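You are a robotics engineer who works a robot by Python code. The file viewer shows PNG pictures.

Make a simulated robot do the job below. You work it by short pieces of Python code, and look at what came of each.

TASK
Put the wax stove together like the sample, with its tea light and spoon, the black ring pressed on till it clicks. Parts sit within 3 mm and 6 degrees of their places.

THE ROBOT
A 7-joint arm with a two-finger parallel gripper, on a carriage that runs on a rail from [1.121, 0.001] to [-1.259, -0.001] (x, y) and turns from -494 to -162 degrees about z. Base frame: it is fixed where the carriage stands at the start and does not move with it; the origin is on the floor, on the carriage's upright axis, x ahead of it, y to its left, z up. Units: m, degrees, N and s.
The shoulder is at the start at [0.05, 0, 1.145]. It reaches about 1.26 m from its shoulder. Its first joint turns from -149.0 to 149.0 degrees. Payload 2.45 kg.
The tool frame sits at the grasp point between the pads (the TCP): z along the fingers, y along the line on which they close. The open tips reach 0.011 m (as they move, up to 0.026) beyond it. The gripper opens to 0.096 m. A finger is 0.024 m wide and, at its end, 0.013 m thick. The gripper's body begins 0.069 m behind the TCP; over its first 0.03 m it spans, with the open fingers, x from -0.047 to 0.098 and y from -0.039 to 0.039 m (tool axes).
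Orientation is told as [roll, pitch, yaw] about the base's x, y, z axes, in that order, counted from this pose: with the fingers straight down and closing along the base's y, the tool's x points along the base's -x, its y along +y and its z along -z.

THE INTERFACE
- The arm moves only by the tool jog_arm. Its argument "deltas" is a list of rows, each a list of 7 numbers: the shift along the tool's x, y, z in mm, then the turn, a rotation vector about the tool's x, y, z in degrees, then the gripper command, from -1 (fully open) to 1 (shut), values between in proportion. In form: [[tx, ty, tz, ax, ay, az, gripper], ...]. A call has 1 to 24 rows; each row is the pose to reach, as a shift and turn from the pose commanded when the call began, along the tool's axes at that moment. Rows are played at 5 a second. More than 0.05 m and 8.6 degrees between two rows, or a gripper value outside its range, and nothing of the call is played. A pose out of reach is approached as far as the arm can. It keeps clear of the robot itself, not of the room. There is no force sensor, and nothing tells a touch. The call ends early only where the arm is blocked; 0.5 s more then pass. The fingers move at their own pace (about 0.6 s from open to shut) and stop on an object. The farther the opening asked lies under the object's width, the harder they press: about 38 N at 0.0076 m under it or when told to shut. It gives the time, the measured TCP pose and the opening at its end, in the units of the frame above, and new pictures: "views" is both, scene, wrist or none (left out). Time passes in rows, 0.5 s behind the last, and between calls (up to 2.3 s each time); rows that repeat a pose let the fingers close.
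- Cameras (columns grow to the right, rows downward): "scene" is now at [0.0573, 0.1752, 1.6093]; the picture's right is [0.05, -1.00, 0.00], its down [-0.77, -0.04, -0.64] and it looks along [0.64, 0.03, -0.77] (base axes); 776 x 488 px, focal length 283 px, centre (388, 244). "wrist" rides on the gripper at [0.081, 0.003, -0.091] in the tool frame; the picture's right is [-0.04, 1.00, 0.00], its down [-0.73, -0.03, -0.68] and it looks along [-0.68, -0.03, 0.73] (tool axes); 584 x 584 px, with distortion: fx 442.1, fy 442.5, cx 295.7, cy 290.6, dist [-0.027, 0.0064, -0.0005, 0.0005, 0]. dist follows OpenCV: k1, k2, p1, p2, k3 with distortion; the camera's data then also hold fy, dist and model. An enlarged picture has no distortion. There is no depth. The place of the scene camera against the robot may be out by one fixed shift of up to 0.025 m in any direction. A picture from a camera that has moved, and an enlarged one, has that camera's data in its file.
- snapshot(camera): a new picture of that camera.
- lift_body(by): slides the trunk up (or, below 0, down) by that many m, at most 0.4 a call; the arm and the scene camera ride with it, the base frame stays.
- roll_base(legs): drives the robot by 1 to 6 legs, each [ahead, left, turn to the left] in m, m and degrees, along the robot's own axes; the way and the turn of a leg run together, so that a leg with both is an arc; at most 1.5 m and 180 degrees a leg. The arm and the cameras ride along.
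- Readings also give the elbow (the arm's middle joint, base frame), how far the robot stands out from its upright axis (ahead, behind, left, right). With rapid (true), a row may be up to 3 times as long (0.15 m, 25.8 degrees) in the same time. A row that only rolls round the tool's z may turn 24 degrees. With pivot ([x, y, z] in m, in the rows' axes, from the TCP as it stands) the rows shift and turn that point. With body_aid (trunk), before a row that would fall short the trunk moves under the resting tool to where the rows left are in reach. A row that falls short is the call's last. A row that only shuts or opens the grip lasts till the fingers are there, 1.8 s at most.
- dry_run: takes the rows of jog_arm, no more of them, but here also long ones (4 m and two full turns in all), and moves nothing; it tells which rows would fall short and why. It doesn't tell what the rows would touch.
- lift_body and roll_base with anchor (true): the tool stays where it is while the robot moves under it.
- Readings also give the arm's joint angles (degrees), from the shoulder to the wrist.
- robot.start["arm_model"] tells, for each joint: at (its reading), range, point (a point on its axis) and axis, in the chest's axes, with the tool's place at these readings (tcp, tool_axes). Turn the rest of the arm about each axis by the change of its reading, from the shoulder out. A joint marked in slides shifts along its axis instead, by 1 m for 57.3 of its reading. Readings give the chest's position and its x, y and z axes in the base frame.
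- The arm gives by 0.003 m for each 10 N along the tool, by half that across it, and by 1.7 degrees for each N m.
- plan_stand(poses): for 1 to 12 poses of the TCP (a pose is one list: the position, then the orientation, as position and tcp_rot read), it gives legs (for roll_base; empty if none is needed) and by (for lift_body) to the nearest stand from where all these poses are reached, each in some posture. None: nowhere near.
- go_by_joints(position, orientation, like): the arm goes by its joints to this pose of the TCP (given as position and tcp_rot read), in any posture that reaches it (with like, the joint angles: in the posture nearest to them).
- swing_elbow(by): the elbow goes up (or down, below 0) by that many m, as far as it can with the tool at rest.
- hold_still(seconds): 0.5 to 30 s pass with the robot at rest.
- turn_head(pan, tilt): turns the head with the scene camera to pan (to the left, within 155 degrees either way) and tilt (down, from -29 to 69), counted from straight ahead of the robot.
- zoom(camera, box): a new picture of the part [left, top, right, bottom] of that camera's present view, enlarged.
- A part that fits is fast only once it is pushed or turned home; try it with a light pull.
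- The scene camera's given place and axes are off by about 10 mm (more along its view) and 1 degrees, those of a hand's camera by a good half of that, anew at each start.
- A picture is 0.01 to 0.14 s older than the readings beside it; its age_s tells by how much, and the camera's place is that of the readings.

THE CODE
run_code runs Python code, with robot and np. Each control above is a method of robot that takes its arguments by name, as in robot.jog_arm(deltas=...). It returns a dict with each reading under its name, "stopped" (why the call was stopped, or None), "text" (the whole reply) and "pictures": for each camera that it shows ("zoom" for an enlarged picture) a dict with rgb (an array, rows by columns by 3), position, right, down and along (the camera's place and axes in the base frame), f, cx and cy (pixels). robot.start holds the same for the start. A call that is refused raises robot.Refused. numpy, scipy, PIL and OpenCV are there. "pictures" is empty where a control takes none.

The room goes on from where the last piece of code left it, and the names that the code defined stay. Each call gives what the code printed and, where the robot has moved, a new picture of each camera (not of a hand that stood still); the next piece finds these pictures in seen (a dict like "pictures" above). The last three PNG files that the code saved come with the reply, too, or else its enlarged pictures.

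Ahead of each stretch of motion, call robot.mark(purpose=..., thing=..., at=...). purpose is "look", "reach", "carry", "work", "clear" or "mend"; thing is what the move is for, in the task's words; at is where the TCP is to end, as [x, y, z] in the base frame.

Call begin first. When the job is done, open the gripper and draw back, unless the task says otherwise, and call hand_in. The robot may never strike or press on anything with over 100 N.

Request:
begin()

```text
The code runs in /workdir/runs/start0.
clock: 0.0
position: [0.7485, 0.1351, 1.0786]
tcp_rot: [0.0, 0.0, 0.0]
opening: 0.0957
joint angles: [-10.9, 101.9, 5.8, 9.5, 0.0, -101.9, 10.9]
elbow: [0.6527, 0.1166, 1.2755]
trunk travel left (down, up): [-0.65, 0.06]
robot x, y, heading: [-0.0015, 0.0007, 0.0]
stands out: [1.331, 1.469, 0.305, 0.218]
chest position: [0.0002, -0.0001, 1.1464]
chest axes: [[1.0, 0.0, 0.0], [0.0, 1.0, 0.0], [0.0, 0.0, 1.0]]
head pan, tilt: [2.9, 50.3]
at 0 s; pictures: scene, wrist
```

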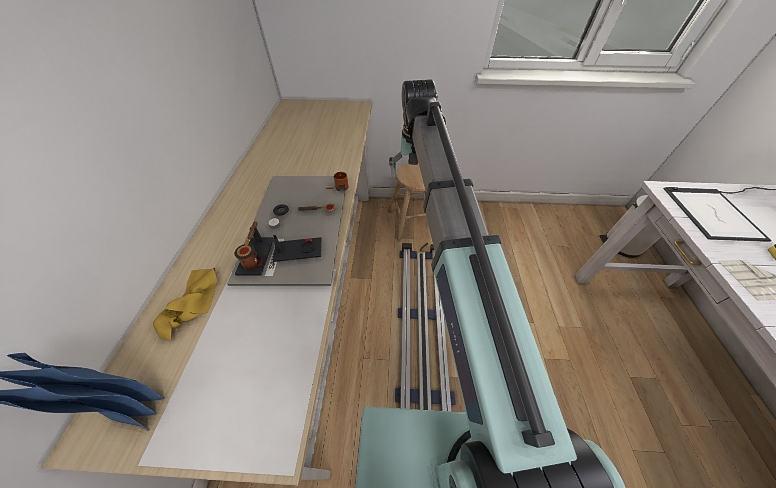

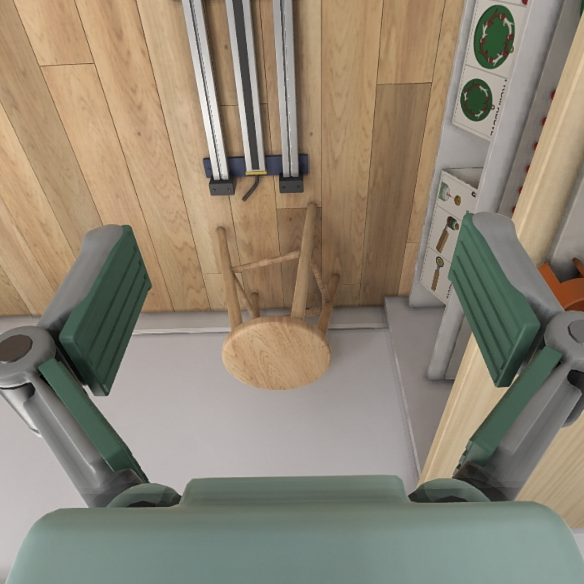

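```python
import numpy as np
from PIL import Image
print(robot.start.keys())
print(robot.start['arm_model'])
for k,v in robot.start['pictures'].items():
    print(k,{a:b for a,b in v.items() if a!='rgb'})
r=robot.zoom(camera='scene',box=[220,160,360,300])
print(r['text'])
print({a:b for a,b in r['pictures']['zoom'].items() if a!='rgb'})
```

```text
dict_keys(['stopped', 'text', 'clock', 'position', 'tcp_rot', 'opening', 'joint angles', 'elbow', 'trunk travel left (down, up)', 'robot x, y, heading', 'stands out', 'chest position', 'chest axes', 'head pan, tilt', 'pictures', 'arm_model'])
{'at': [-10.92, 101.93, 5.82, 9.51, -0.01, -101.92, 10.93], 'range': [[-147.0, 147.0], [38.0, 138.0], [0.0, 17.0], [0.0, 17.0], [-164.0, 164.0], [-115.0, 115.0], [-172.0, 172.0]], 'point': [[0.05, 0.0, -0.13], [0.05, 0.0, 0.0], [0.4742, 0.0819, 0.0912], [0.6529, 0.1163, 0.1297], [0.6529, 0.1163, 0.1297], [0.7489, 0.1349, 0.1503], [0.7489, 0.1349, 0.0853]], 'axis': [[0.0, 0.0, -1.0], [0.1895, -0.9819, 0.0], [0.9607, 0.1854, 0.2066], [0.9607, 0.1854, 0.2066], [0.9607, 0.1854, 0.2066], [0.1895, -0.9819, 0.0001], [0.0, -0.0001, -1.0]], 'slides': [False, False, True, True, False, False, False], 'tcp': [0.7489, 0.1349, -0.0663], 'tool_axes': [[-1.0, 0.0001, 0.0], [0.0001, 1.0, -0.0001], [0.0, -0.0001, -1.0]]}
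scene {'position': array([0.0573, 0.1752, 1.6093]), 'right': array([ 0.0514, -0.9987,  0.    ]), 'down': array([-0.768 , -0.0395, -0.6392]), 'along': array([ 0.6384,  0.0329, -0.769 ]), 'f': 283.1, 'cx': 388.0, 'cy': 244.0, 'age_s': 0.027}
wrist {'position': array([0.6688, 0.1393, 1.1693]), 'right': array([ 0.0408,  0.9992, -0.0012]), 'down': array([ 0.7333, -0.0292,  0.6792]), 'along': array([ 0.6787, -0.0286, -0.7339]), 'f': 442.1, 'cx': 295.7, 'cy': 290.6, 'fy': 442.5, 'dist': array([-0.027 ,  0.0064, -0.0005,  0.0005,  0.    ]), 'model': 'radial', 'age_s': 0.042}
3.49 times; it has an f, cx and cy of its own
{'position': array([0.0573, 0.1752, 1.6093]), 'right': array([ 0.0514, -0.9987,  0.    ]), 'down': array([-0.768 , -0.0395, -0.6392]), 'along': array([ 0.6384,  0.0329, -0.769 ]), 'f': 986.8, 'cx': 729.6, 'cy': 292.8, 'age_s': 0.027}
at 0 s; pictures: 002_zoom.png
```

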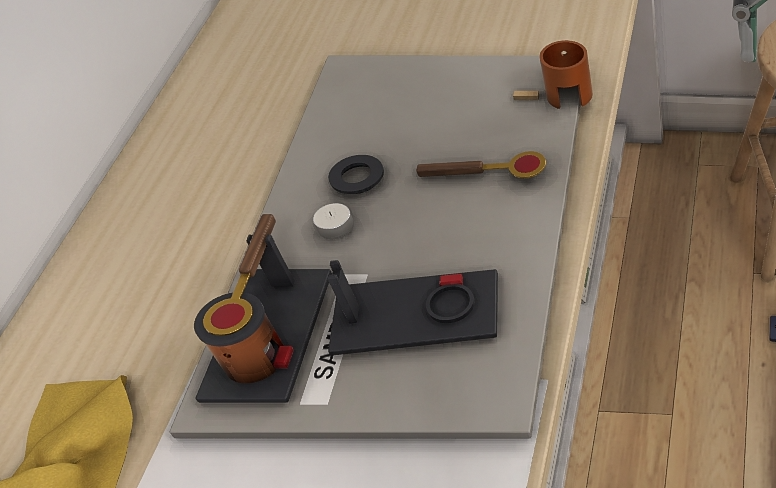

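```python
Z={}
def zm(name,box,cam='scene'):
    r=robot.zoom(camera=cam,box=box); p=r['pictures']['zoom']; Z[name]=p
    Image.fromarray(p['rgb']).save(name+'.png'); print(name,p['rgb'].shape,p['f'],p['cx'],p['cy']); return p
zm('s_sample',[225,215,295,285]); zm('s_base',[265,225,335,275]); zm('s_body',[300,165,360,220])
```

```text
s_sample (488, 776, 3) 1973.7 1280.3 202.2
s_base (488, 776, 3) 2763.1 1246.9 185.4
s_body (488, 776, 3) 2511.9 902.6 700.9
at 0 s; pictures: s_sample.png, s_base.png, s_body.png
```

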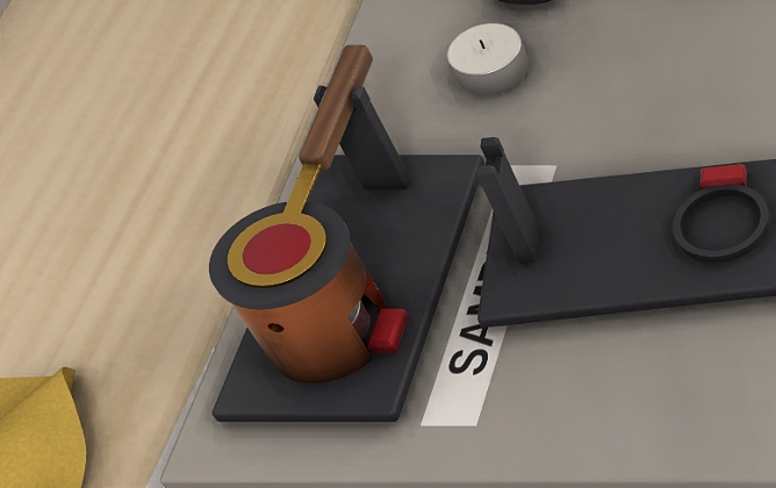

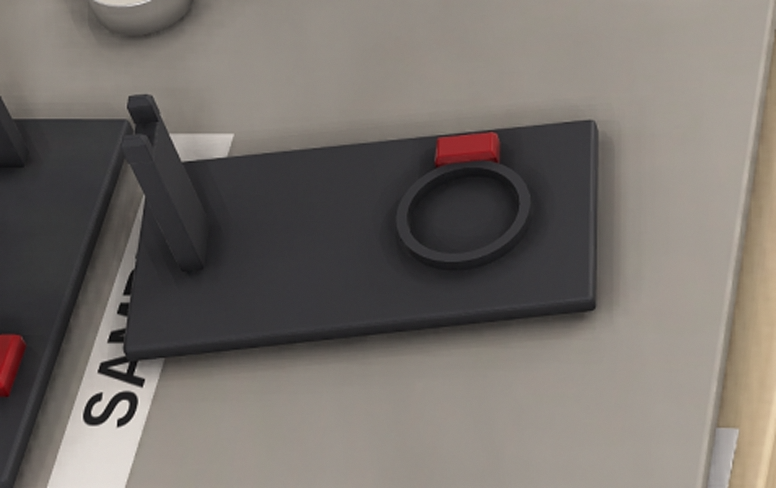

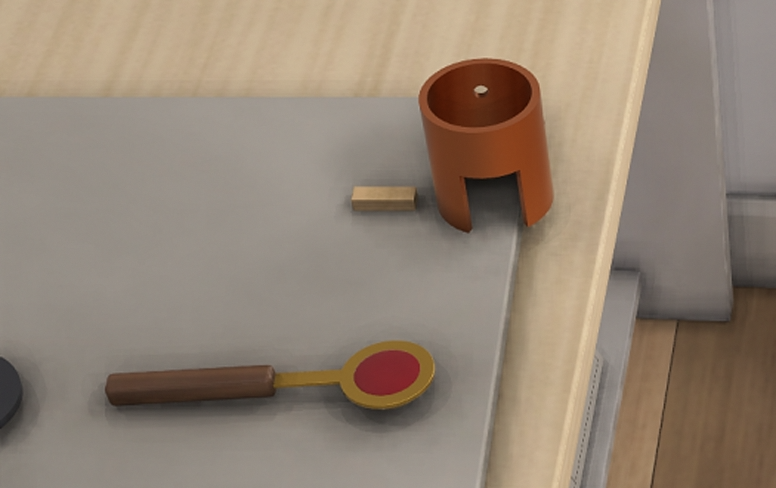

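```python
zm('s_ring',[258,195,298,235]); zm('s_sample2',[228,235,272,275]); zm('s_body2',[320,165,356,201])
```

```text
s_ring (488, 776, 3) 3453.9 1730.0 597.8
s_sample2 (488, 776, 3) 3453.9 2071.6 109.8
s_body2 (488, 776, 3) 3837.7 1065.8 1070.9
at 0 s; pictures: s_ring.png, s_sample2.png, s_body2.png
```

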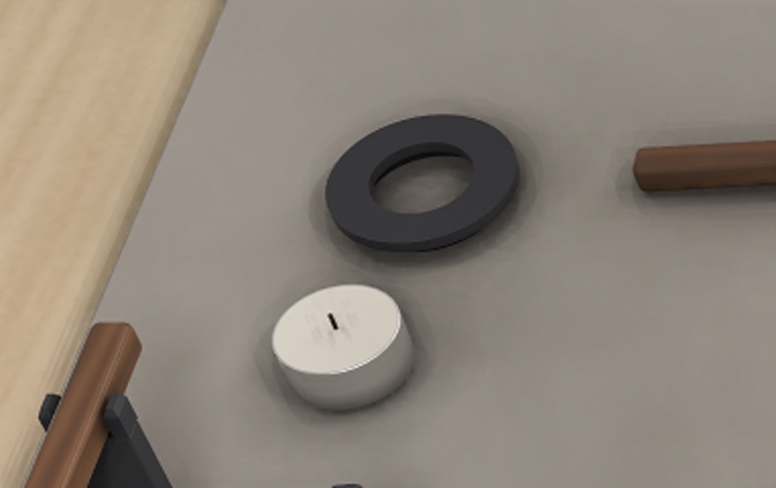

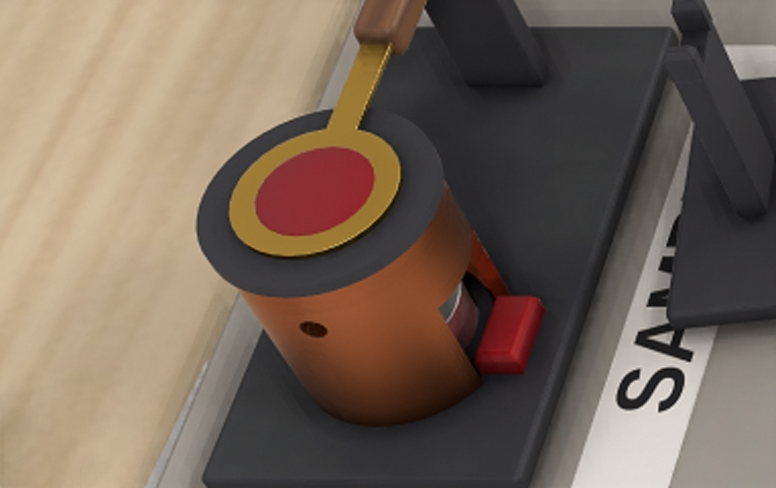

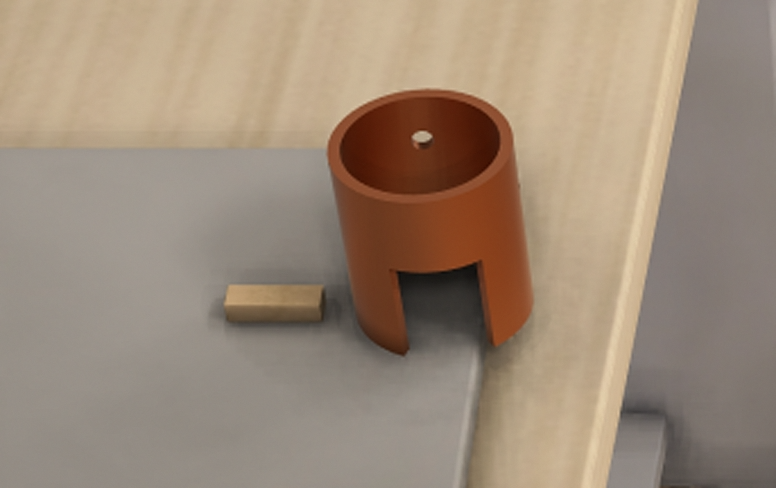

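```python
import cv2
from scipy.spatial.transform import Rotation as Rot
from scipy.optimize import least_squares
np.set_printoptions(precision=4,suppress=True)
def ray(p,u,v):
    if 'dist' in p and p['dist'] is not None:
        K=np.array([[p['f'],0,p['cx']],[0,p['fy'],p['cy']],[0,0,1]])
        x,y=cv2.undistortPoints(np.array([[[u,v]]],float),K,np.array(p['dist']))[0,0]
    else:
        x=(u-p['cx'])/p['f']; y=(v-p['cy'])/p['f']
    d=p['along']+x*p['right']+y*p['down']; return d/np.linalg.norm(d)
def onz(p,u,v,z):
    d=ray(p,u,v); return p['position']+d*(z-p['position'][2])/d[2]
def tri(obs):
    A=np.zeros((3,3));b=np.zeros(3)
    for p,u,v in obs:
        d=ray(p,u,v);M=np.eye(3)-np.outer(d,d);A+=M;b+=M@p['position']
    X=np.linalg.solve(A,b)
    return X,[np.linalg.norm(np.cross(X-p['position'],ray(p,u,v))) for p,u,v in obs]
W0=robot.start['pictures']['wrist'];S0=robot.start['pictures']['scene']
zm('w0_body',[484,220,584,320],'wrist')
zm('w0_edge',[400,0,584,200],'wrist')
zm('s_wide',[130,80,400,488])
```

```text
w0_body (584, 584, 3) 2529.3 -1082.0 410.3
w0_edge (584, 584, 3) 1262.1 -275.9 842.9
s_wide (488, 776, 3) 338.6 464.1 196.2
at 0 s; pictures: w0_body.png, w0_edge.png, s_wide.png
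```

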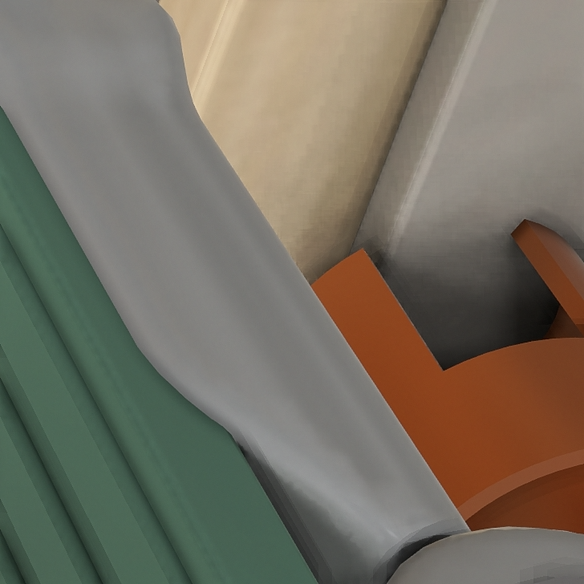

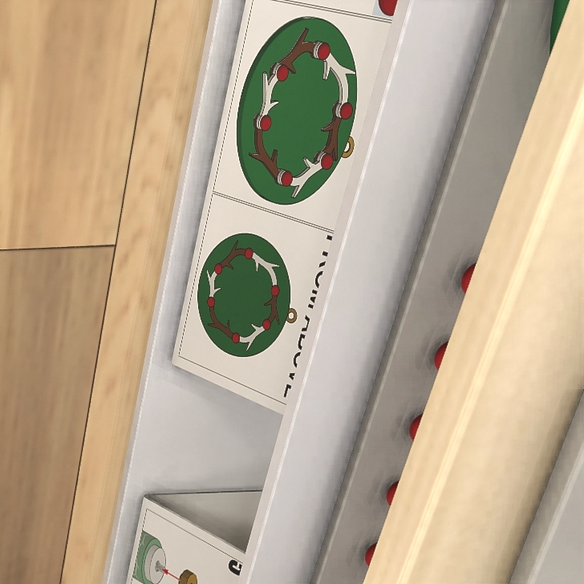

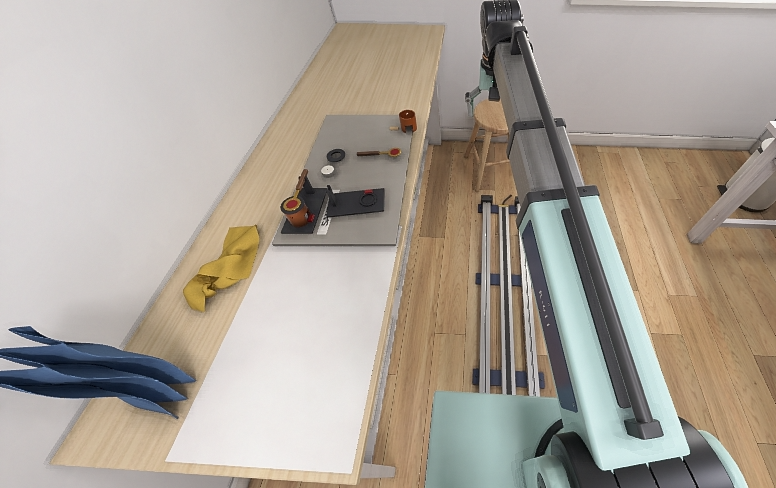

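```python
for a,b in [((362,249),(495,347)),((443,371),(481,260)),((526,220),(406,356))]:
    print(tri([(Z['w0_body'],*a),(Z['s_body2'],*b)]))
```

```text
(array([0.9757, 0.3942, 0.8246]), [np.float64(0.014578236653221973), np.float64(0.014578236653221915)])
(array([0.9805, 0.3969, 0.8535]), [np.float64(0.01486548394117688), np.float64(0.014865483941177381)])
(array([0.9714, 0.422 , 0.8232]), [np.float64(0.014542523298183329), np.float64(0.014542523298183488)])
at 0 s; pictures: none, as the robot has not moved
```

```python
z=0.815
print('light',onz(Z['s_ring'],337,329,z+.016))
print('ring',onz(Z['s_ring'],422,178,z+.008))
print('seat',onz(Z['s_base'],463,212,z+.014))
for q in [(597,120),(595,300),(125,350)]: print('basecorner',onz(Z['s_base'],*q,z+.008))
print('fork foot',onz(Z['s_base'],190,268,z+.008))
print('body top',onz(Z['s_body2'],421,145,z+.06))
print('bowl',onz(Z['s_body'],387,372,z+.012),'handle end',onz(Z['s_body'],108,385,z+.01))
print('sample',onz(Z['s_sample2'],315,190,z+.08))
for q in [(371,100),(300,485),(280,98),(45,466)]: print('table',onz(S0,*q,z-.01))
for q in [(326,56),(578,56),(531,434),(172,434)]: pass
print(onz(Z['s_ring'],273,345,z+.016),onz(Z['s_ring'],401,315,z+.016))
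print(onz(Z['s_ring'],326,195,z+.008),onz(Z['s_ring'],519,165,z+.008))
```

```text
light [0.7904 0.65   0.831 ]
ring [0.8675 0.6483 0.823 ]
seat [0.6778 0.4932 0.829 ]
basecorner [0.7295 0.4555 0.823 ]
basecorner [0.6448 0.439  0.823 ]
basecorner [0.6144 0.6    0.823 ]
fork foot [0.6517 0.588  0.823 ]
body top [1.0308 0.4263 0.875 ]
bowl [0.8888 0.4527 0.827 ] handle end [0.8759 0.5782 0.825 ]
sample [0.599  0.6672 0.895 ]
table [1.9164 0.3799 0.805 ]
table [0.0381 0.3649 0.805 ]
table [1.9152 0.9702 0.805 ]
table [0.0408 0.9426 0.805 ]
[0.7825 0.6678 0.831 ] [0.7974 0.6318 0.831 ]
[0.8579 0.6773 0.823 ] [0.8752 0.6181 0.823 ]
at 0 s; pictures: none, as the robot has not moved
```

```python
print(robot.plan_stand(poses=[[1.02,0.42,0.87,0,0,10],[0.87,0.65,0.83,0,0,90],[0.68,0.49,0.87,0,0,-170]])['text'])
robot.mark(purpose='reach',thing='tea light',at=[1.0985,0.135,1.079])
r=robot.roll_base(legs=[[0.35,0,0]])
print(r['text'])
S1=r['pictures']['scene']
print({a:b for a,b in S1.items() if a!='rgb'})
```

```text
legs: [[0.2993, 0.0002, 0.0]]
by: 0.0
clock: 2.5
position: [1.0961, 0.1385, 1.0784]
tcp_rot: [0.0, -0.1, 0.2]
opening: 0.0957
joint angles: [-10.9, 101.9, 5.8, 9.5, 0.0, -101.9, 10.9]
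elbow: [1.0002, 0.1194, 1.2761]
trunk travel left (down, up): [-0.65, 0.06]
robot x, y, heading: [0.3447, 0.0004, 0.2]
stands out: [0.984, 1.817, 0.305, 0.219]
chest position: [0.3482, 0.0006, 1.1455]
chest axes: [[1.0, 0.0038, -0.0001], [-0.0038, 1.0, 0.0], [0.0001, 0.0, 1.0]]
head pan, tilt: [2.9, 50.3]
{'position': array([0.4041, 0.1761, 1.6093]), 'right': array([ 0.0551, -0.9985,  0.    ]), 'down': array([-0.7679, -0.0424, -0.6392]), 'along': array([ 0.6382,  0.0352, -0.7691]), 'f': 283.1, 'cx': 388.0, 'cy': 244.0, 'age_s': 0.041}
at 3 s; pictures: scene, wrist
```

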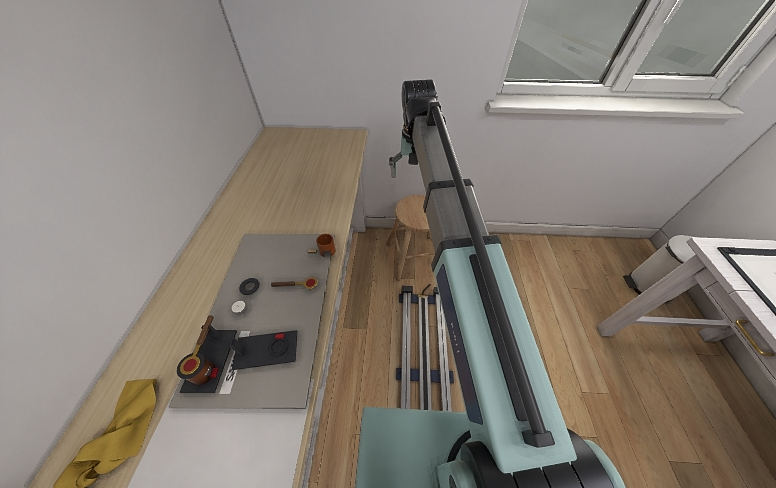

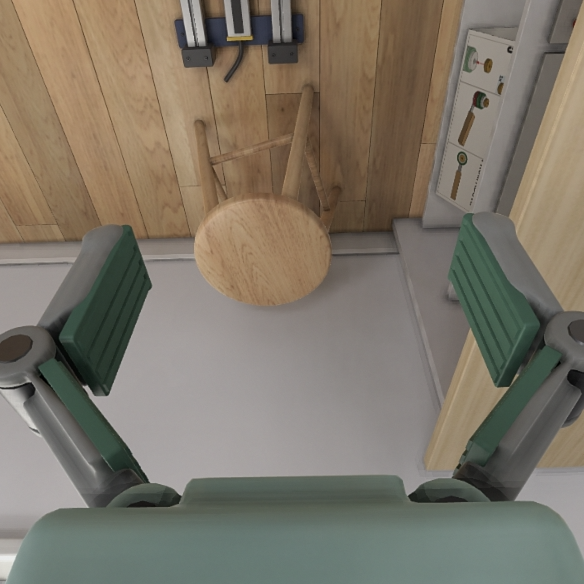

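```python
W1=seen['wrist']
zm('t_sample',[160,310,250,400]); zm('t_base',[225,320,305,375]); zm('t_ring',[215,270,275,320])
```

```text
t_sample (488, 776, 3) 1535.1 1380.3 -357.9
t_base (488, 776, 3) 2511.9 1479.3 -674.3
t_ring (488, 776, 3) 2763.1 1783.7 -253.8
at 3 s; pictures: t_sample.png, t_base.png, t_ring.png
```

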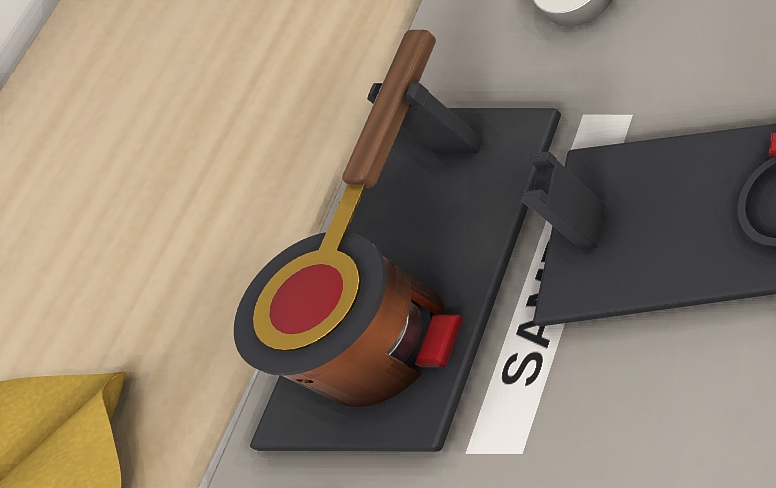

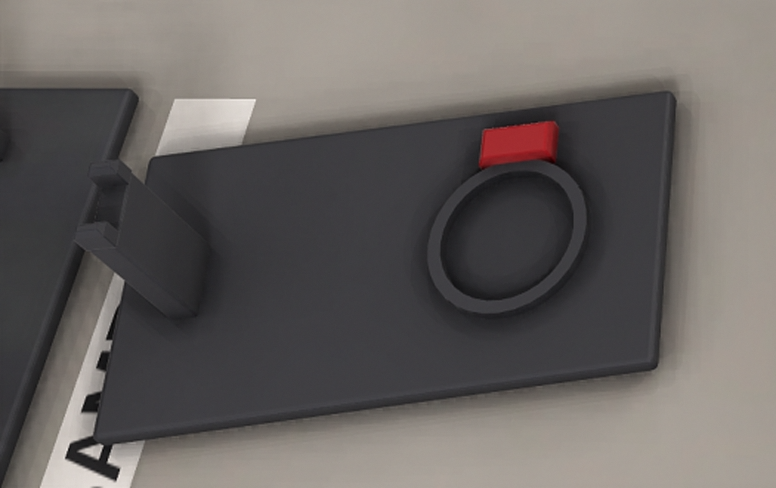

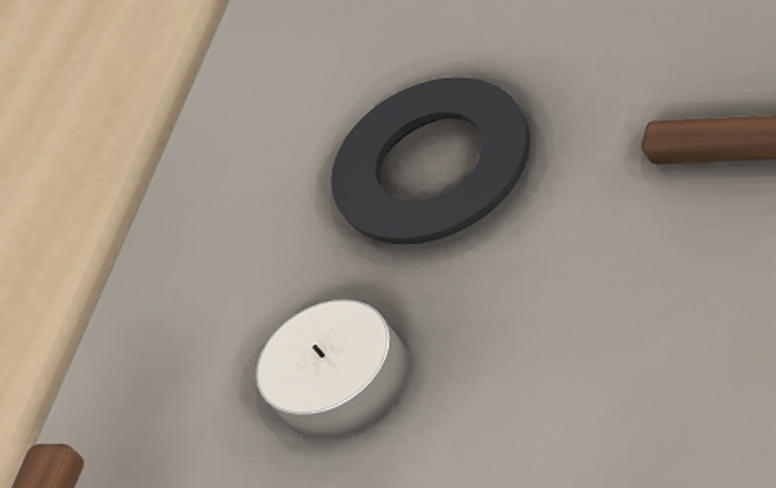

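```python
zm('t_body',[298,226,346,266]); zm('t_spoon',[265,265,325,305]); zm('t_sample2',[170,345,230,395])
```

```text
t_body (488, 776, 3) 3453.9 1193.2 219.6
t_spoon (488, 776, 3) 3453.9 1522.6 -256.2
t_sample2 (488, 776, 3) 2763.1 2222.9 -985.8
at 3 s; pictures: t_body.png, t_spoon.png, t_sample2.png
```

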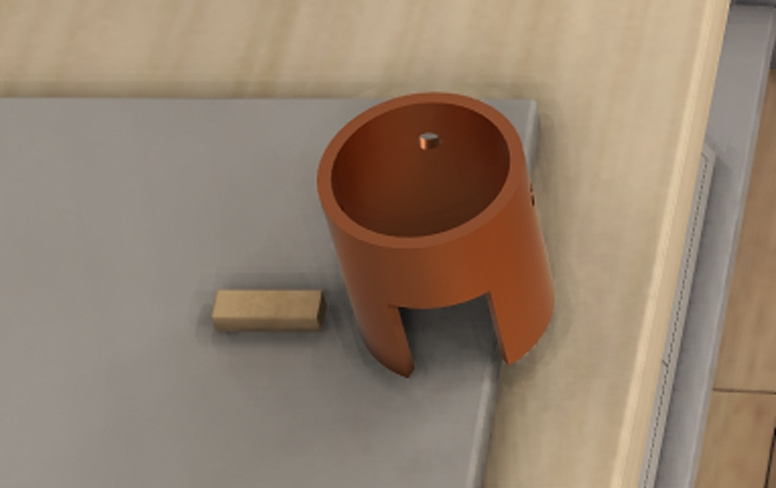

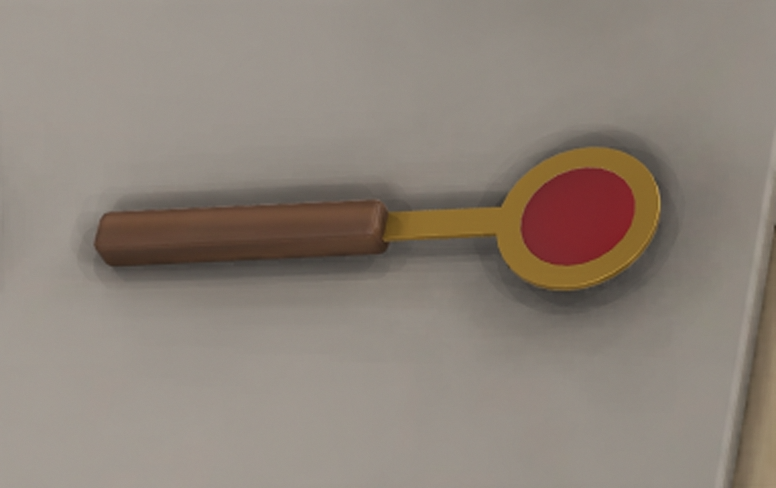

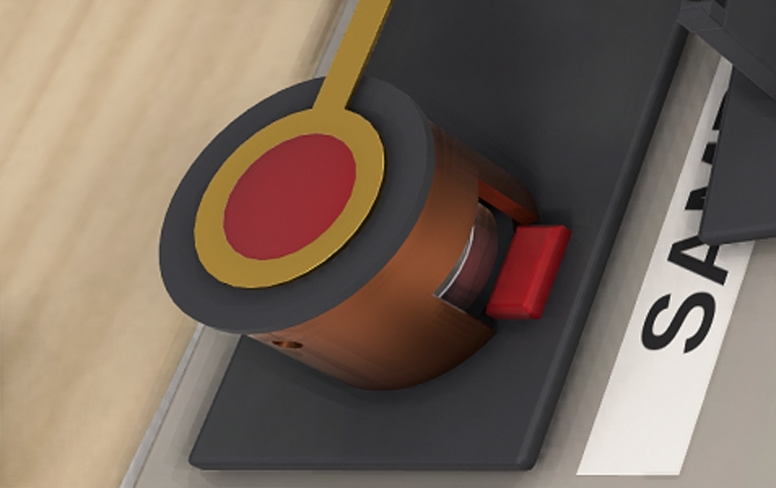

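```python
pairs={
'light top':(('s_ring',337,329),('t_ring',323,356)),
'ring top':(('s_ring',422,178),('t_ring',429,157)),
'seat top':(('s_base',463,212),('t_base',507,236)),
'base c1':(('s_base',595,122),('t_base',673,93)),
'base c2':(('s_base',594,300),('t_base',655,362)),
'base c3':(('s_base',126,349),('t_base',96,435)),
'fork tip far':(('s_base',141,101),('t_base',108,168)),
'fork tip near':(('s_base',135,141),('t_base',94,233)),
'body top':(('s_body2',421,145),('t_body',421,170)),
'win bot -y':(('s_body2',495,347),('t_body',508,364)),
'win bot +y':(('s_body2',406,356),('t_body',408,377)),
'win top -y':(('s_body2',481,260),('t_body',490,292)),
'win top +y':(('s_body2',391,269),('t_body',388,305)),
'bowl':(('s_body',387,372),('t_spoon',578,216)),
'handle end':(('s_body',110,381),('t_spoon',101,225)),
'handle start':(('s_body',272,372),('t_spoon',382,212)),
'sample bowl':(('s_sample2',315,191),('t_sample2',290,196)),
'sample handle end':(('s_sample',357,46),('t_sample',421,31)),
'sample handle start':(('s_sample',314,160),('t_sample',356,180)),
'sample base c':(('s_sample',214,412),('t_sample',252,444)),
'sample base c2':(('s_sample',398,414),('t_sample',440,446)),
'sample base c3':(('s_sample',481,156),('t_sample',559,110)),
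'label':(('s_sample',421,425),('t_sample',466,453)),
'label2':(('s_sample',557,166),('t_sample',633,115)),
'block':(('s_body2',229,286),('t_body',218,291)),
}
P0={}
for k,v in pairs.items():
    X,e=tri([(Z[n],a,b) for n,a,b in v]);P0[k]=X;print(k,X,round(e[0],4))
```

```text
light top [0.7693 0.6362 0.8533] 0.0002
ring top [0.8425 0.6336 0.8471] 0.0002
seat top [0.661  0.4844 0.8502] 0.0001
base c1 [0.7103 0.4483 0.8442] 0.0002
base c2 [0.6287 0.432  0.8445] 0.0001
base c3 [0.5996 0.5882 0.8444] 0.0001
fork tip far [0.6522 0.5771 0.9138] 0.0006
fork tip near [0.6336 0.573  0.915 ] 0.0006
body top [1.0001 0.4184 0.8982] 0.0001
win bot -y [0.9823 0.4008 0.836 ] 0.0003
win bot +y [0.9754 0.4275 0.8371] 0.0004
win top -y [0.9803 0.4003 0.8713] 0.0001
win top +y [0.9735 0.4267 0.8722] 0.0001
bowl [0.8624 0.4437 0.8518] 0.0001
handle end [0.8559 0.5671 0.8467] 0.0003
handle start [0.8622 0.4952 0.8495] 0.0002
sample bowl [0.5855 0.6549 0.9122] 0.0003
sample handle end [0.7095 0.6607 0.9148] 0.0008
sample handle start [0.6366 0.6563 0.9145] 0.0002
sample base c [0.5403 0.6939 0.845 ] 0.0002
sample base c2 [0.5444 0.6093 0.8438] 0.0001
sample base c3 [0.7015 0.6186 0.8446] 0.0009
label [0.5436 0.6006 0.8364] 0.0002
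label2 [0.7041 0.583  0.8363] 0.0002
block [0.9977 0.4855 0.844 ] 0.0
at 3 s; pictures: none, as the robot has not moved
```

```python
from scipy.interpolate import PchipInterpolator
R0=np.diag([-1.,1,-1])
def Rof(rpy): return Rot.from_euler('xyz',rpy,degrees=True).as_matrix()@R0
def gcmd(o): return float(np.clip(1-2*o/0.096,-1,1))
cmd={'p':np.array(r['position'],float),'rpy':np.array([0,0,0.2]),'g':-1.0}
LOG=[]
def plan(wps,vmax=0.045,wmax=8.0,minrows=2,ease=True):
    # wps: list of (pos, rpy or yaw or None, grip or None), base frame
    P=[cmd['p']];A=[cmd['rpy']];G=[cmd['g']]
    for p,a,g in wps:
        P.append(np.array(p,float))
        A.append(A[-1] if a is None else (np.array([0,0,a],float) if np.isscalar(a) else np.array(a,float)))
        G.append(G[-1] if g is None else g)
    Q=np.c_[np.array(P),np.array(A),np.array(G)]
    d=np.maximum(np.maximum(np.linalg.norm(np.diff(Q[:,:3],axis=0),axis=1)/vmax,np.linalg.norm(np.diff(Q[:,3:6],axis=0),axis=1)/wmax),1e-3)
    s=np.r_[0,np.cumsum(d)]
    f=PchipInterpolator(s,Q,axis=0)
    ss=np.linspace(0,s[-1],600);QQ=f(ss)
    dd=np.maximum(np.maximum(np.linalg.norm(np.diff(QQ[:,:3],axis=0),axis=1)/vmax,np.linalg.norm(np.diff(QQ[:,3:6],axis=0),axis=1)/wmax),1e-9)
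    L=np.r_[0,np.cumsum(dd)]
    n=max(minrows,int(np.ceil(L[-1]))+(2 if ease else 0))
    while True:
        w=np.ones(n)
        if ease and n>=3:
            w[0]=0.45;w[-1]=0.3
            if n>=5: w[1]=0.85;w[-2]=0.7
        if L[-1]/w.sum()<=1.03: break
        n+=1
    t=np.cumsum(w)/w.sum()*L[-1]
    out=f(np.interp(t,L,ss)); out[-1]=Q[-1]
    return out
def rows_of(Q):
    Rc=Rof(cmd['rpy']);rows=[]
    for q in Q:
        t=Rc.T@(q[:3]-cmd['p'])*1000
        a=np.degrees(Rot.from_matrix(Rc.T@Rof(q[3:6])).as_rotvec())
        rows.append([float(x) for x in (*t,*a,np.clip(q[6],-1,1))])
    return rows
def play(Q,views='none'):
    global last
    Q=np.array(Q)
    while len(Q):
        c=Q[:24];Q=Q[24:]
        r=robot.jog_arm(deltas=rows_of(c),views=views if not len(Q) else 'none')
        cmd['p']=c[-1,:3].copy();cmd['rpy']=c[-1,3:6].copy();cmd['g']=float(c[-1,6]);last=r
        LOG.append((dict(cmd),r['position'],r['tcp_rot'],r['opening']))
        print('n',len(c),'cmd',cmd['p'],cmd['rpy'],'| got',r['position'],r['tcp_rot'],'open',r['opening'],'stopped',r['stopped'],'J',r['joint angles'],'chest',r['chest position'])
        if r['stopped']: print(r['text']);break
    return r
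def go(wps,views='none',**k): return play(plan(wps,**k),views)
def dry(Q): print(robot.dry_run(deltas=rows_of(Q[:24]))['text'])
Q=plan([([0.83,0.43,1.03],105,None)]);print(len(Q));dry(Q)
robot.mark(purpose='reach',thing='tea light',at=[0.77,0.636,0.86])
r=play(Q)
V={}
def snap(name,cam='wrist'):
    r=robot.snapshot(camera=cam);p=dict(r['pictures'][cam]);p['tp']=np.array(last['position']);p['tr']=np.array(last['tcp_rot']);p['open']=last['opening'];V[name]=p;return p
p=snap('A');print({a:b for a,b in p.items() if a!='rgb'})
```

```text
16
every row is in reach
n 16 cmd [0.83 0.43 1.03] [  0.   0. 105.] | got [0.8306, 0.4297, 1.0314] [-0.3, -0.2, 104.8] open 0.0957 stopped None J [-44.6, 99.5, 2.8, 6.2, 0.0, -99.3, -60.0] chest [0.3487, 0.0006, 1.1455]
{'position': array([0.8467, 0.3501, 1.1213]), 'right': array([-0.976 , -0.2179, -0.0017]), 'down': array([-0.1609,  0.7151,  0.6803]), 'along': array([-0.1469,  0.6642, -0.733 ]), 'f': 442.1, 'cx': 295.7, 'cy': 290.6, 'fy': 442.5, 'dist': array([-0.027 ,  0.0064, -0.0005,  0.0005,  0.    ]), 'model': 'radial', 'age_s': 0.046, 'tp': array([0.8306, 0.4297, 1.0314]), 'tr': array([ -0.3,  -0.2, 104.8]), 'open': 0.0957}
at 6 s; pictures: scene, wrist
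```

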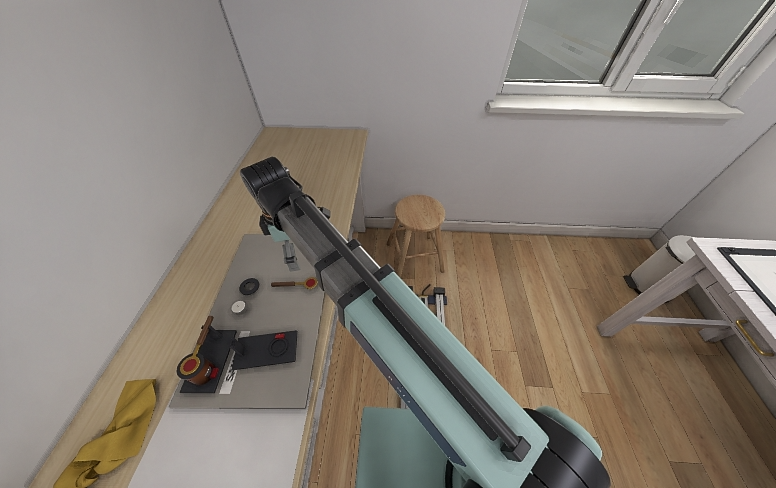

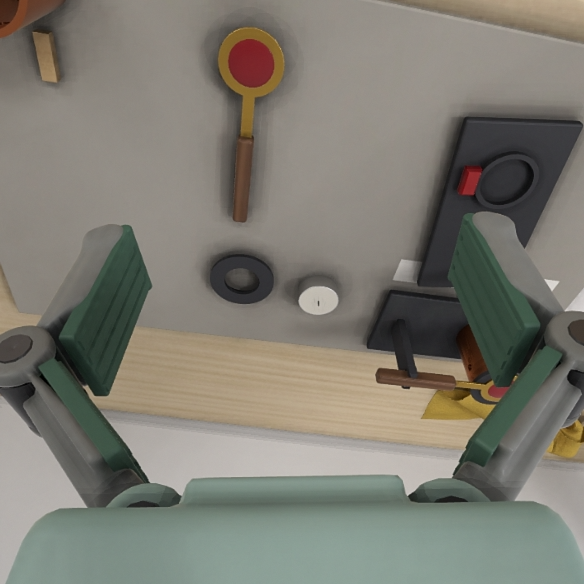

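```python
def zw(name,box):
    p=zm(name,box,'wrist');p['tp']=np.array(last['position']);p['tr']=np.array(last['tcp_rot']);p['open']=last['opening'];return p
zw('A_base',[434,100,584,250]);zw('A_light',[200,210,350,360]);zw('A_spoon',[140,15,360,235])
```

```text
A_base (584, 584, 3) 1683.0 -527.8 736.3
A_light (584, 584, 3) 1718.6 372.7 313.6
A_spoon (584, 584, 3) 1157.6 413.6 729.5
at 6 s; pictures: A_base.png, A_light.png, A_spoon.png
```

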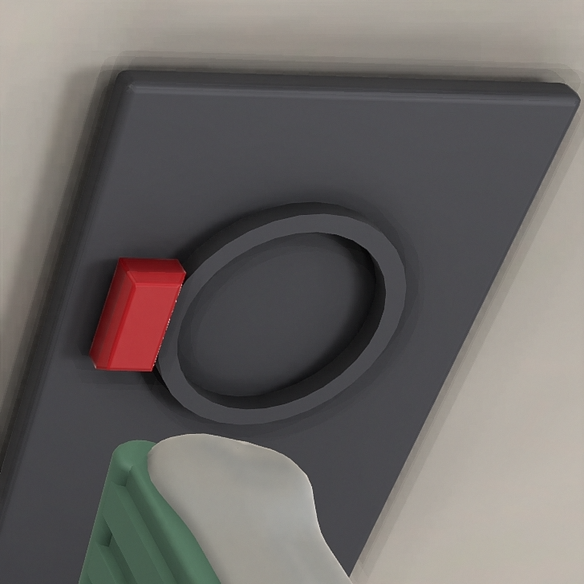

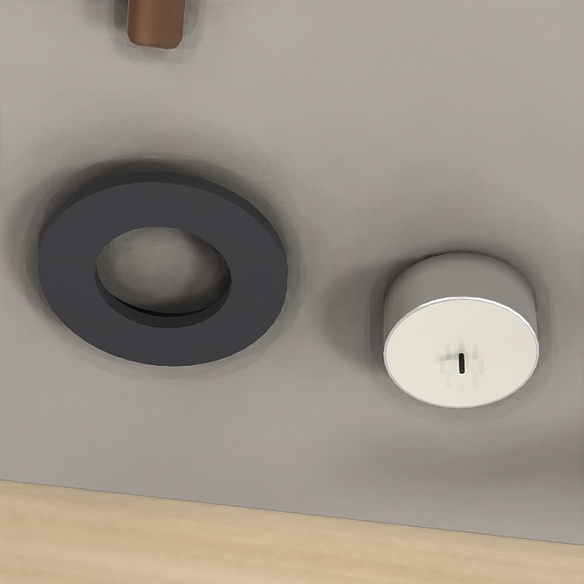

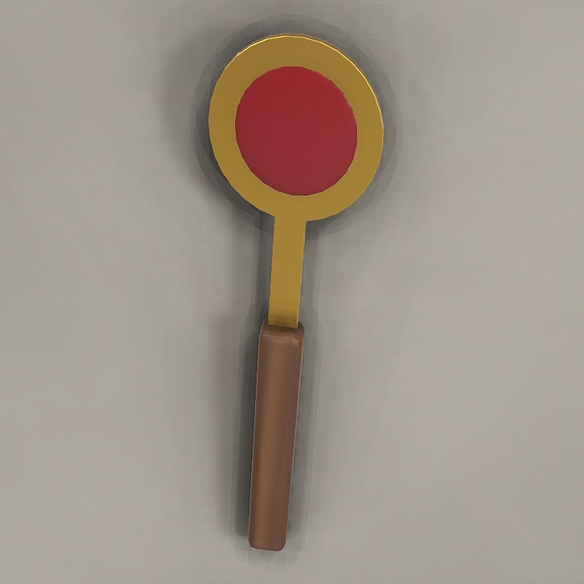

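```python
zw('A_fl',[0,200,210,410]);zw('A_fr',[374,195,584,405]);zw('A_samp',[360,250,530,420])
```

```text
A_fl (584, 584, 3) 1205.9 817.9 251.6
A_fr (584, 584, 3) 1211.1 -214.7 265.4
A_samp (584, 584, 3) 1500.7 -218.3 139.6
at 6 s; pictures: A_fl.png, A_fr.png, A_samp.png
```

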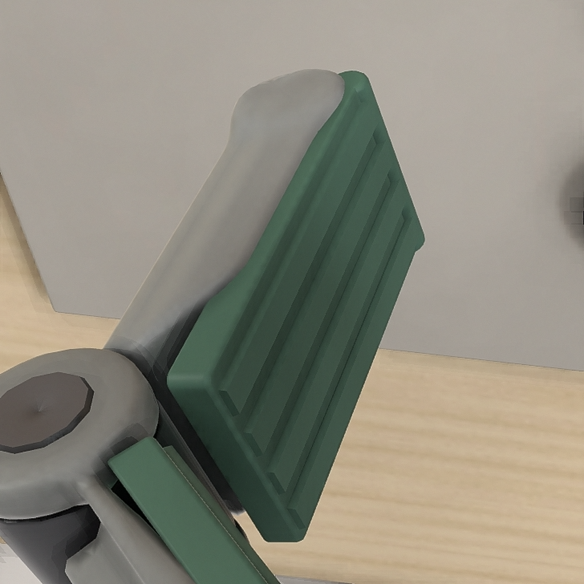

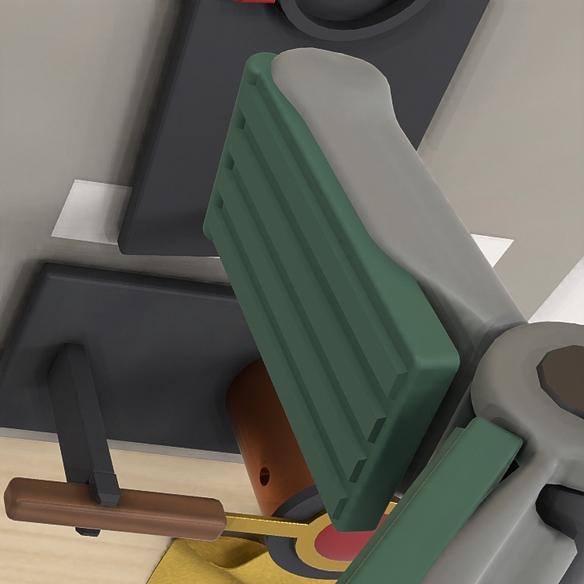

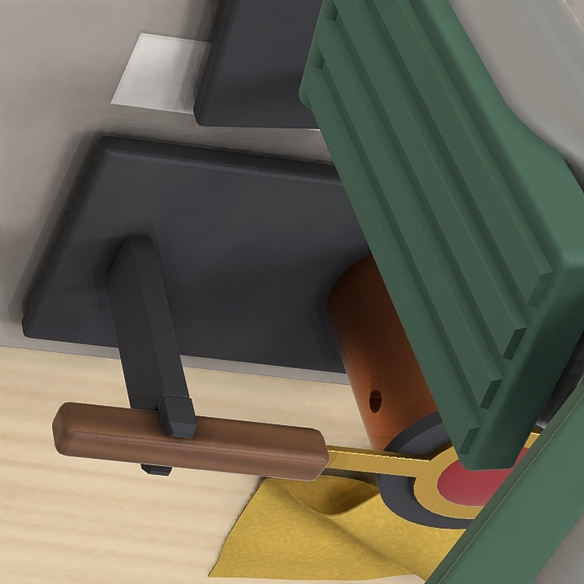

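```python
def proj(p,X):
    d=np.atleast_2d(X)-p['position'];z=d@p['along'];x=d@p['right']/z;y=d@p['down']/z
    if p.get('dist') is not None:
        k1,k2,p1,p2,k3=p['dist'];r2=x*x+y*y;c=1+k1*r2+k2*r2*r2
        x,y=x*c+2*p1*x*y+p2*(r2+2*x*x),y*c+p1*(r2+2*y*y)+2*p2*x*y
        return np.c_[p['f']*x+p['cx'],p['fy']*y+p['cy']]
    return np.c_[p['f']*x+p['cx'],p['f']*y+p['cy']]
obsA={'light top':('A_light',461,353),'ring top':('A_light',163,272),'seat top':('A_base',282,318),'bowl':('A_spoon',296,131),'handle start':('A_spoon',282,333),'label2':('A_samp',141,33),'sample base c3':('A_samp',104,145),'base c1':('A_base',126,86)}
def res(x):
    c=np.array([0.76,0.54,0.85]);o=[]
    for k,(n,u,v) in obsA.items():
        X=c+Rot.from_rotvec(x[3:6]).apply(P0[k]-c)+x[:3]
        o+=list((proj(Z[n],X)[0]-[u,v])/Z[n]['f']*350)
    return np.r_[o,x[3:6]*30]
s=least_squares(res,np.zeros(6));print(s.x[:3],np.degrees(s.x[3:]),res(s.x))
c=np.array([0.76,0.54,0.85])
P1={k:c+Rot.from_rotvec(s.x[3:6]).apply(v-c)+s.x[:3] for k,v in P0.items()}
for k,v in P1.items(): print(k,v)
# camera in tool frame
def intool(p):
    R=Rof(p['tr']);q=dict(p);q['position']=R.T@(p['position']-p['tp'])
    for k in('right','down','along'):q[k]=R.T@p[k]
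    return q
t=intool(V['A']);print(t['position'],t['right'],t['down'],t['along'])
def ony(p,u,v,y):
    d=ray(p,u,v);return p['position']+d*(y-p['position'][1])/d[1]
for n,y,pts in [('A_fl',-0.0478,[(365,74),(425,243),(303,540),(212,385)]),('A_fr',0.0478,[(248,55),(203,233),(338,531),(414,366)])]:
    for q in pts: print(n,ony(intool(Z[n]),*q,y))
```

```text
[-0.0071 -0.0053 -0.0325] [-0.6833  0.3593 -0.0652] [ 0.0575 -0.4303  0.9536  0.6981 -0.9539  1.1727  1.5821  0.6631 -2.5816
 -0.881  -0.0504 -0.4784  0.4854  0.3491  0.584  -1.0459 -0.3578  0.1881
 -0.0341]
light top [0.7624 0.6309 0.8196]
ring top [0.8356 0.6281 0.813 ]
seat top [0.6538 0.4792 0.819 ]
base c1 [0.7031 0.4429 0.8131]
base c2 [0.6215 0.4268 0.8141]
base c3 [0.5926 0.583  0.8123]
fork tip far [0.6456 0.5727 0.8815]
fork tip near [0.627  0.5686 0.8829]
body top [0.9932 0.4134 0.8657]
win bot -y [0.975  0.395  0.8038]
win bot +y [0.9681 0.4217 0.8046]
win top -y [0.9732 0.395  0.8391]
win top +y [0.9665 0.4214 0.8397]
bowl [0.8552 0.4383 0.8199]
handle end [0.8489 0.5616 0.8133]
handle start [0.8551 0.4897 0.8169]
sample bowl [0.579  0.6505 0.8794]
sample handle end [0.703  0.6562 0.8812]
sample handle start [0.6301 0.6518 0.8814]
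sample base c [0.5334 0.6888 0.812 ]
sample base c2 [0.5374 0.6042 0.8118]
sample base c3 [0.6945 0.6133 0.8115]
label [0.5365 0.5954 0.8045]
label2 [0.697  0.5775 0.8036]
block [0.9905 0.4798 0.8107]
[ 0.0808  0.0043 -0.0902] [-0.0386  0.9993 -0.0034] [-0.7348 -0.0307 -0.6776] [-0.6771 -0.0238  0.7355]
A_fl [ 0.0076 -0.0478  0.0202]
A_fl [-0.0176 -0.0478  0.0204]
A_fl [-0.0144 -0.0478 -0.0248]
A_fl [ 0.008  -0.0478 -0.025 ]
A_fr [0.0132 0.0478 0.0118]
A_fr [-0.01    0.0478  0.0116]
A_fr [-0.0068  0.0478 -0.0304]
A_fr [ 0.0138  0.0478 -0.0304]
at 6 s; pictures: none, as the robot has not moved
```

```python
CT0={'position':np.array([0.081,0.003,-0.091]),'right':t['right'],'down':t['down'],'along':t['along']}
ts=[]
for w,tp,tr in [(W0,[0.7485,0.1351,1.0786],[0,0,0]),(W1,[1.0961,0.1385,1.0784],[0,-0.1,0.2])]:
    q=dict(w);q['tp']=np.array(tp);q['tr']=np.array(tr);q=intool(q);print(q['position'],q['right'],q['down'],q['along']);ts.append(q)
zw('A_fl_tip',[95,215,175,295]);zw('A_fr_tip',[430,205,510,285])
a=zw('A_fl_back',[45,325,125,405]);b=zw('A_fr_back',[478,312,558,392])
Image.fromarray(np.hstack([a['rgb'],b['rgb']])).save('backs.png')
Image.fromarray(np.hstack([Z['A_fl_tip']['rgb'],Z['A_fr_tip']['rgb']])).save('tips.png')
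```

```text
[ 0.0797  0.0042 -0.0907] [-0.0408  0.9992  0.0012] [-0.7333 -0.0292 -0.6792] [-0.6787 -0.0286  0.7339]
[ 0.081   0.0024 -0.0905] [-0.039   0.9992  0.0007] [-0.7358 -0.0283 -0.6766] [-0.6761 -0.0268  0.7363]
A_fl_tip (584, 584, 3) 3183.8 1455.1 549.6
A_fr_tip (584, 584, 3) 3187.1 -970.4 622.2
A_fl_back (584, 584, 3) 3148.1 1804.8 -242.7
A_fr_back (584, 584, 3) 3157.8 -1307.2 -150.6
at 6 s; pictures: A_fr_back.png, backs.png, tips.png
```

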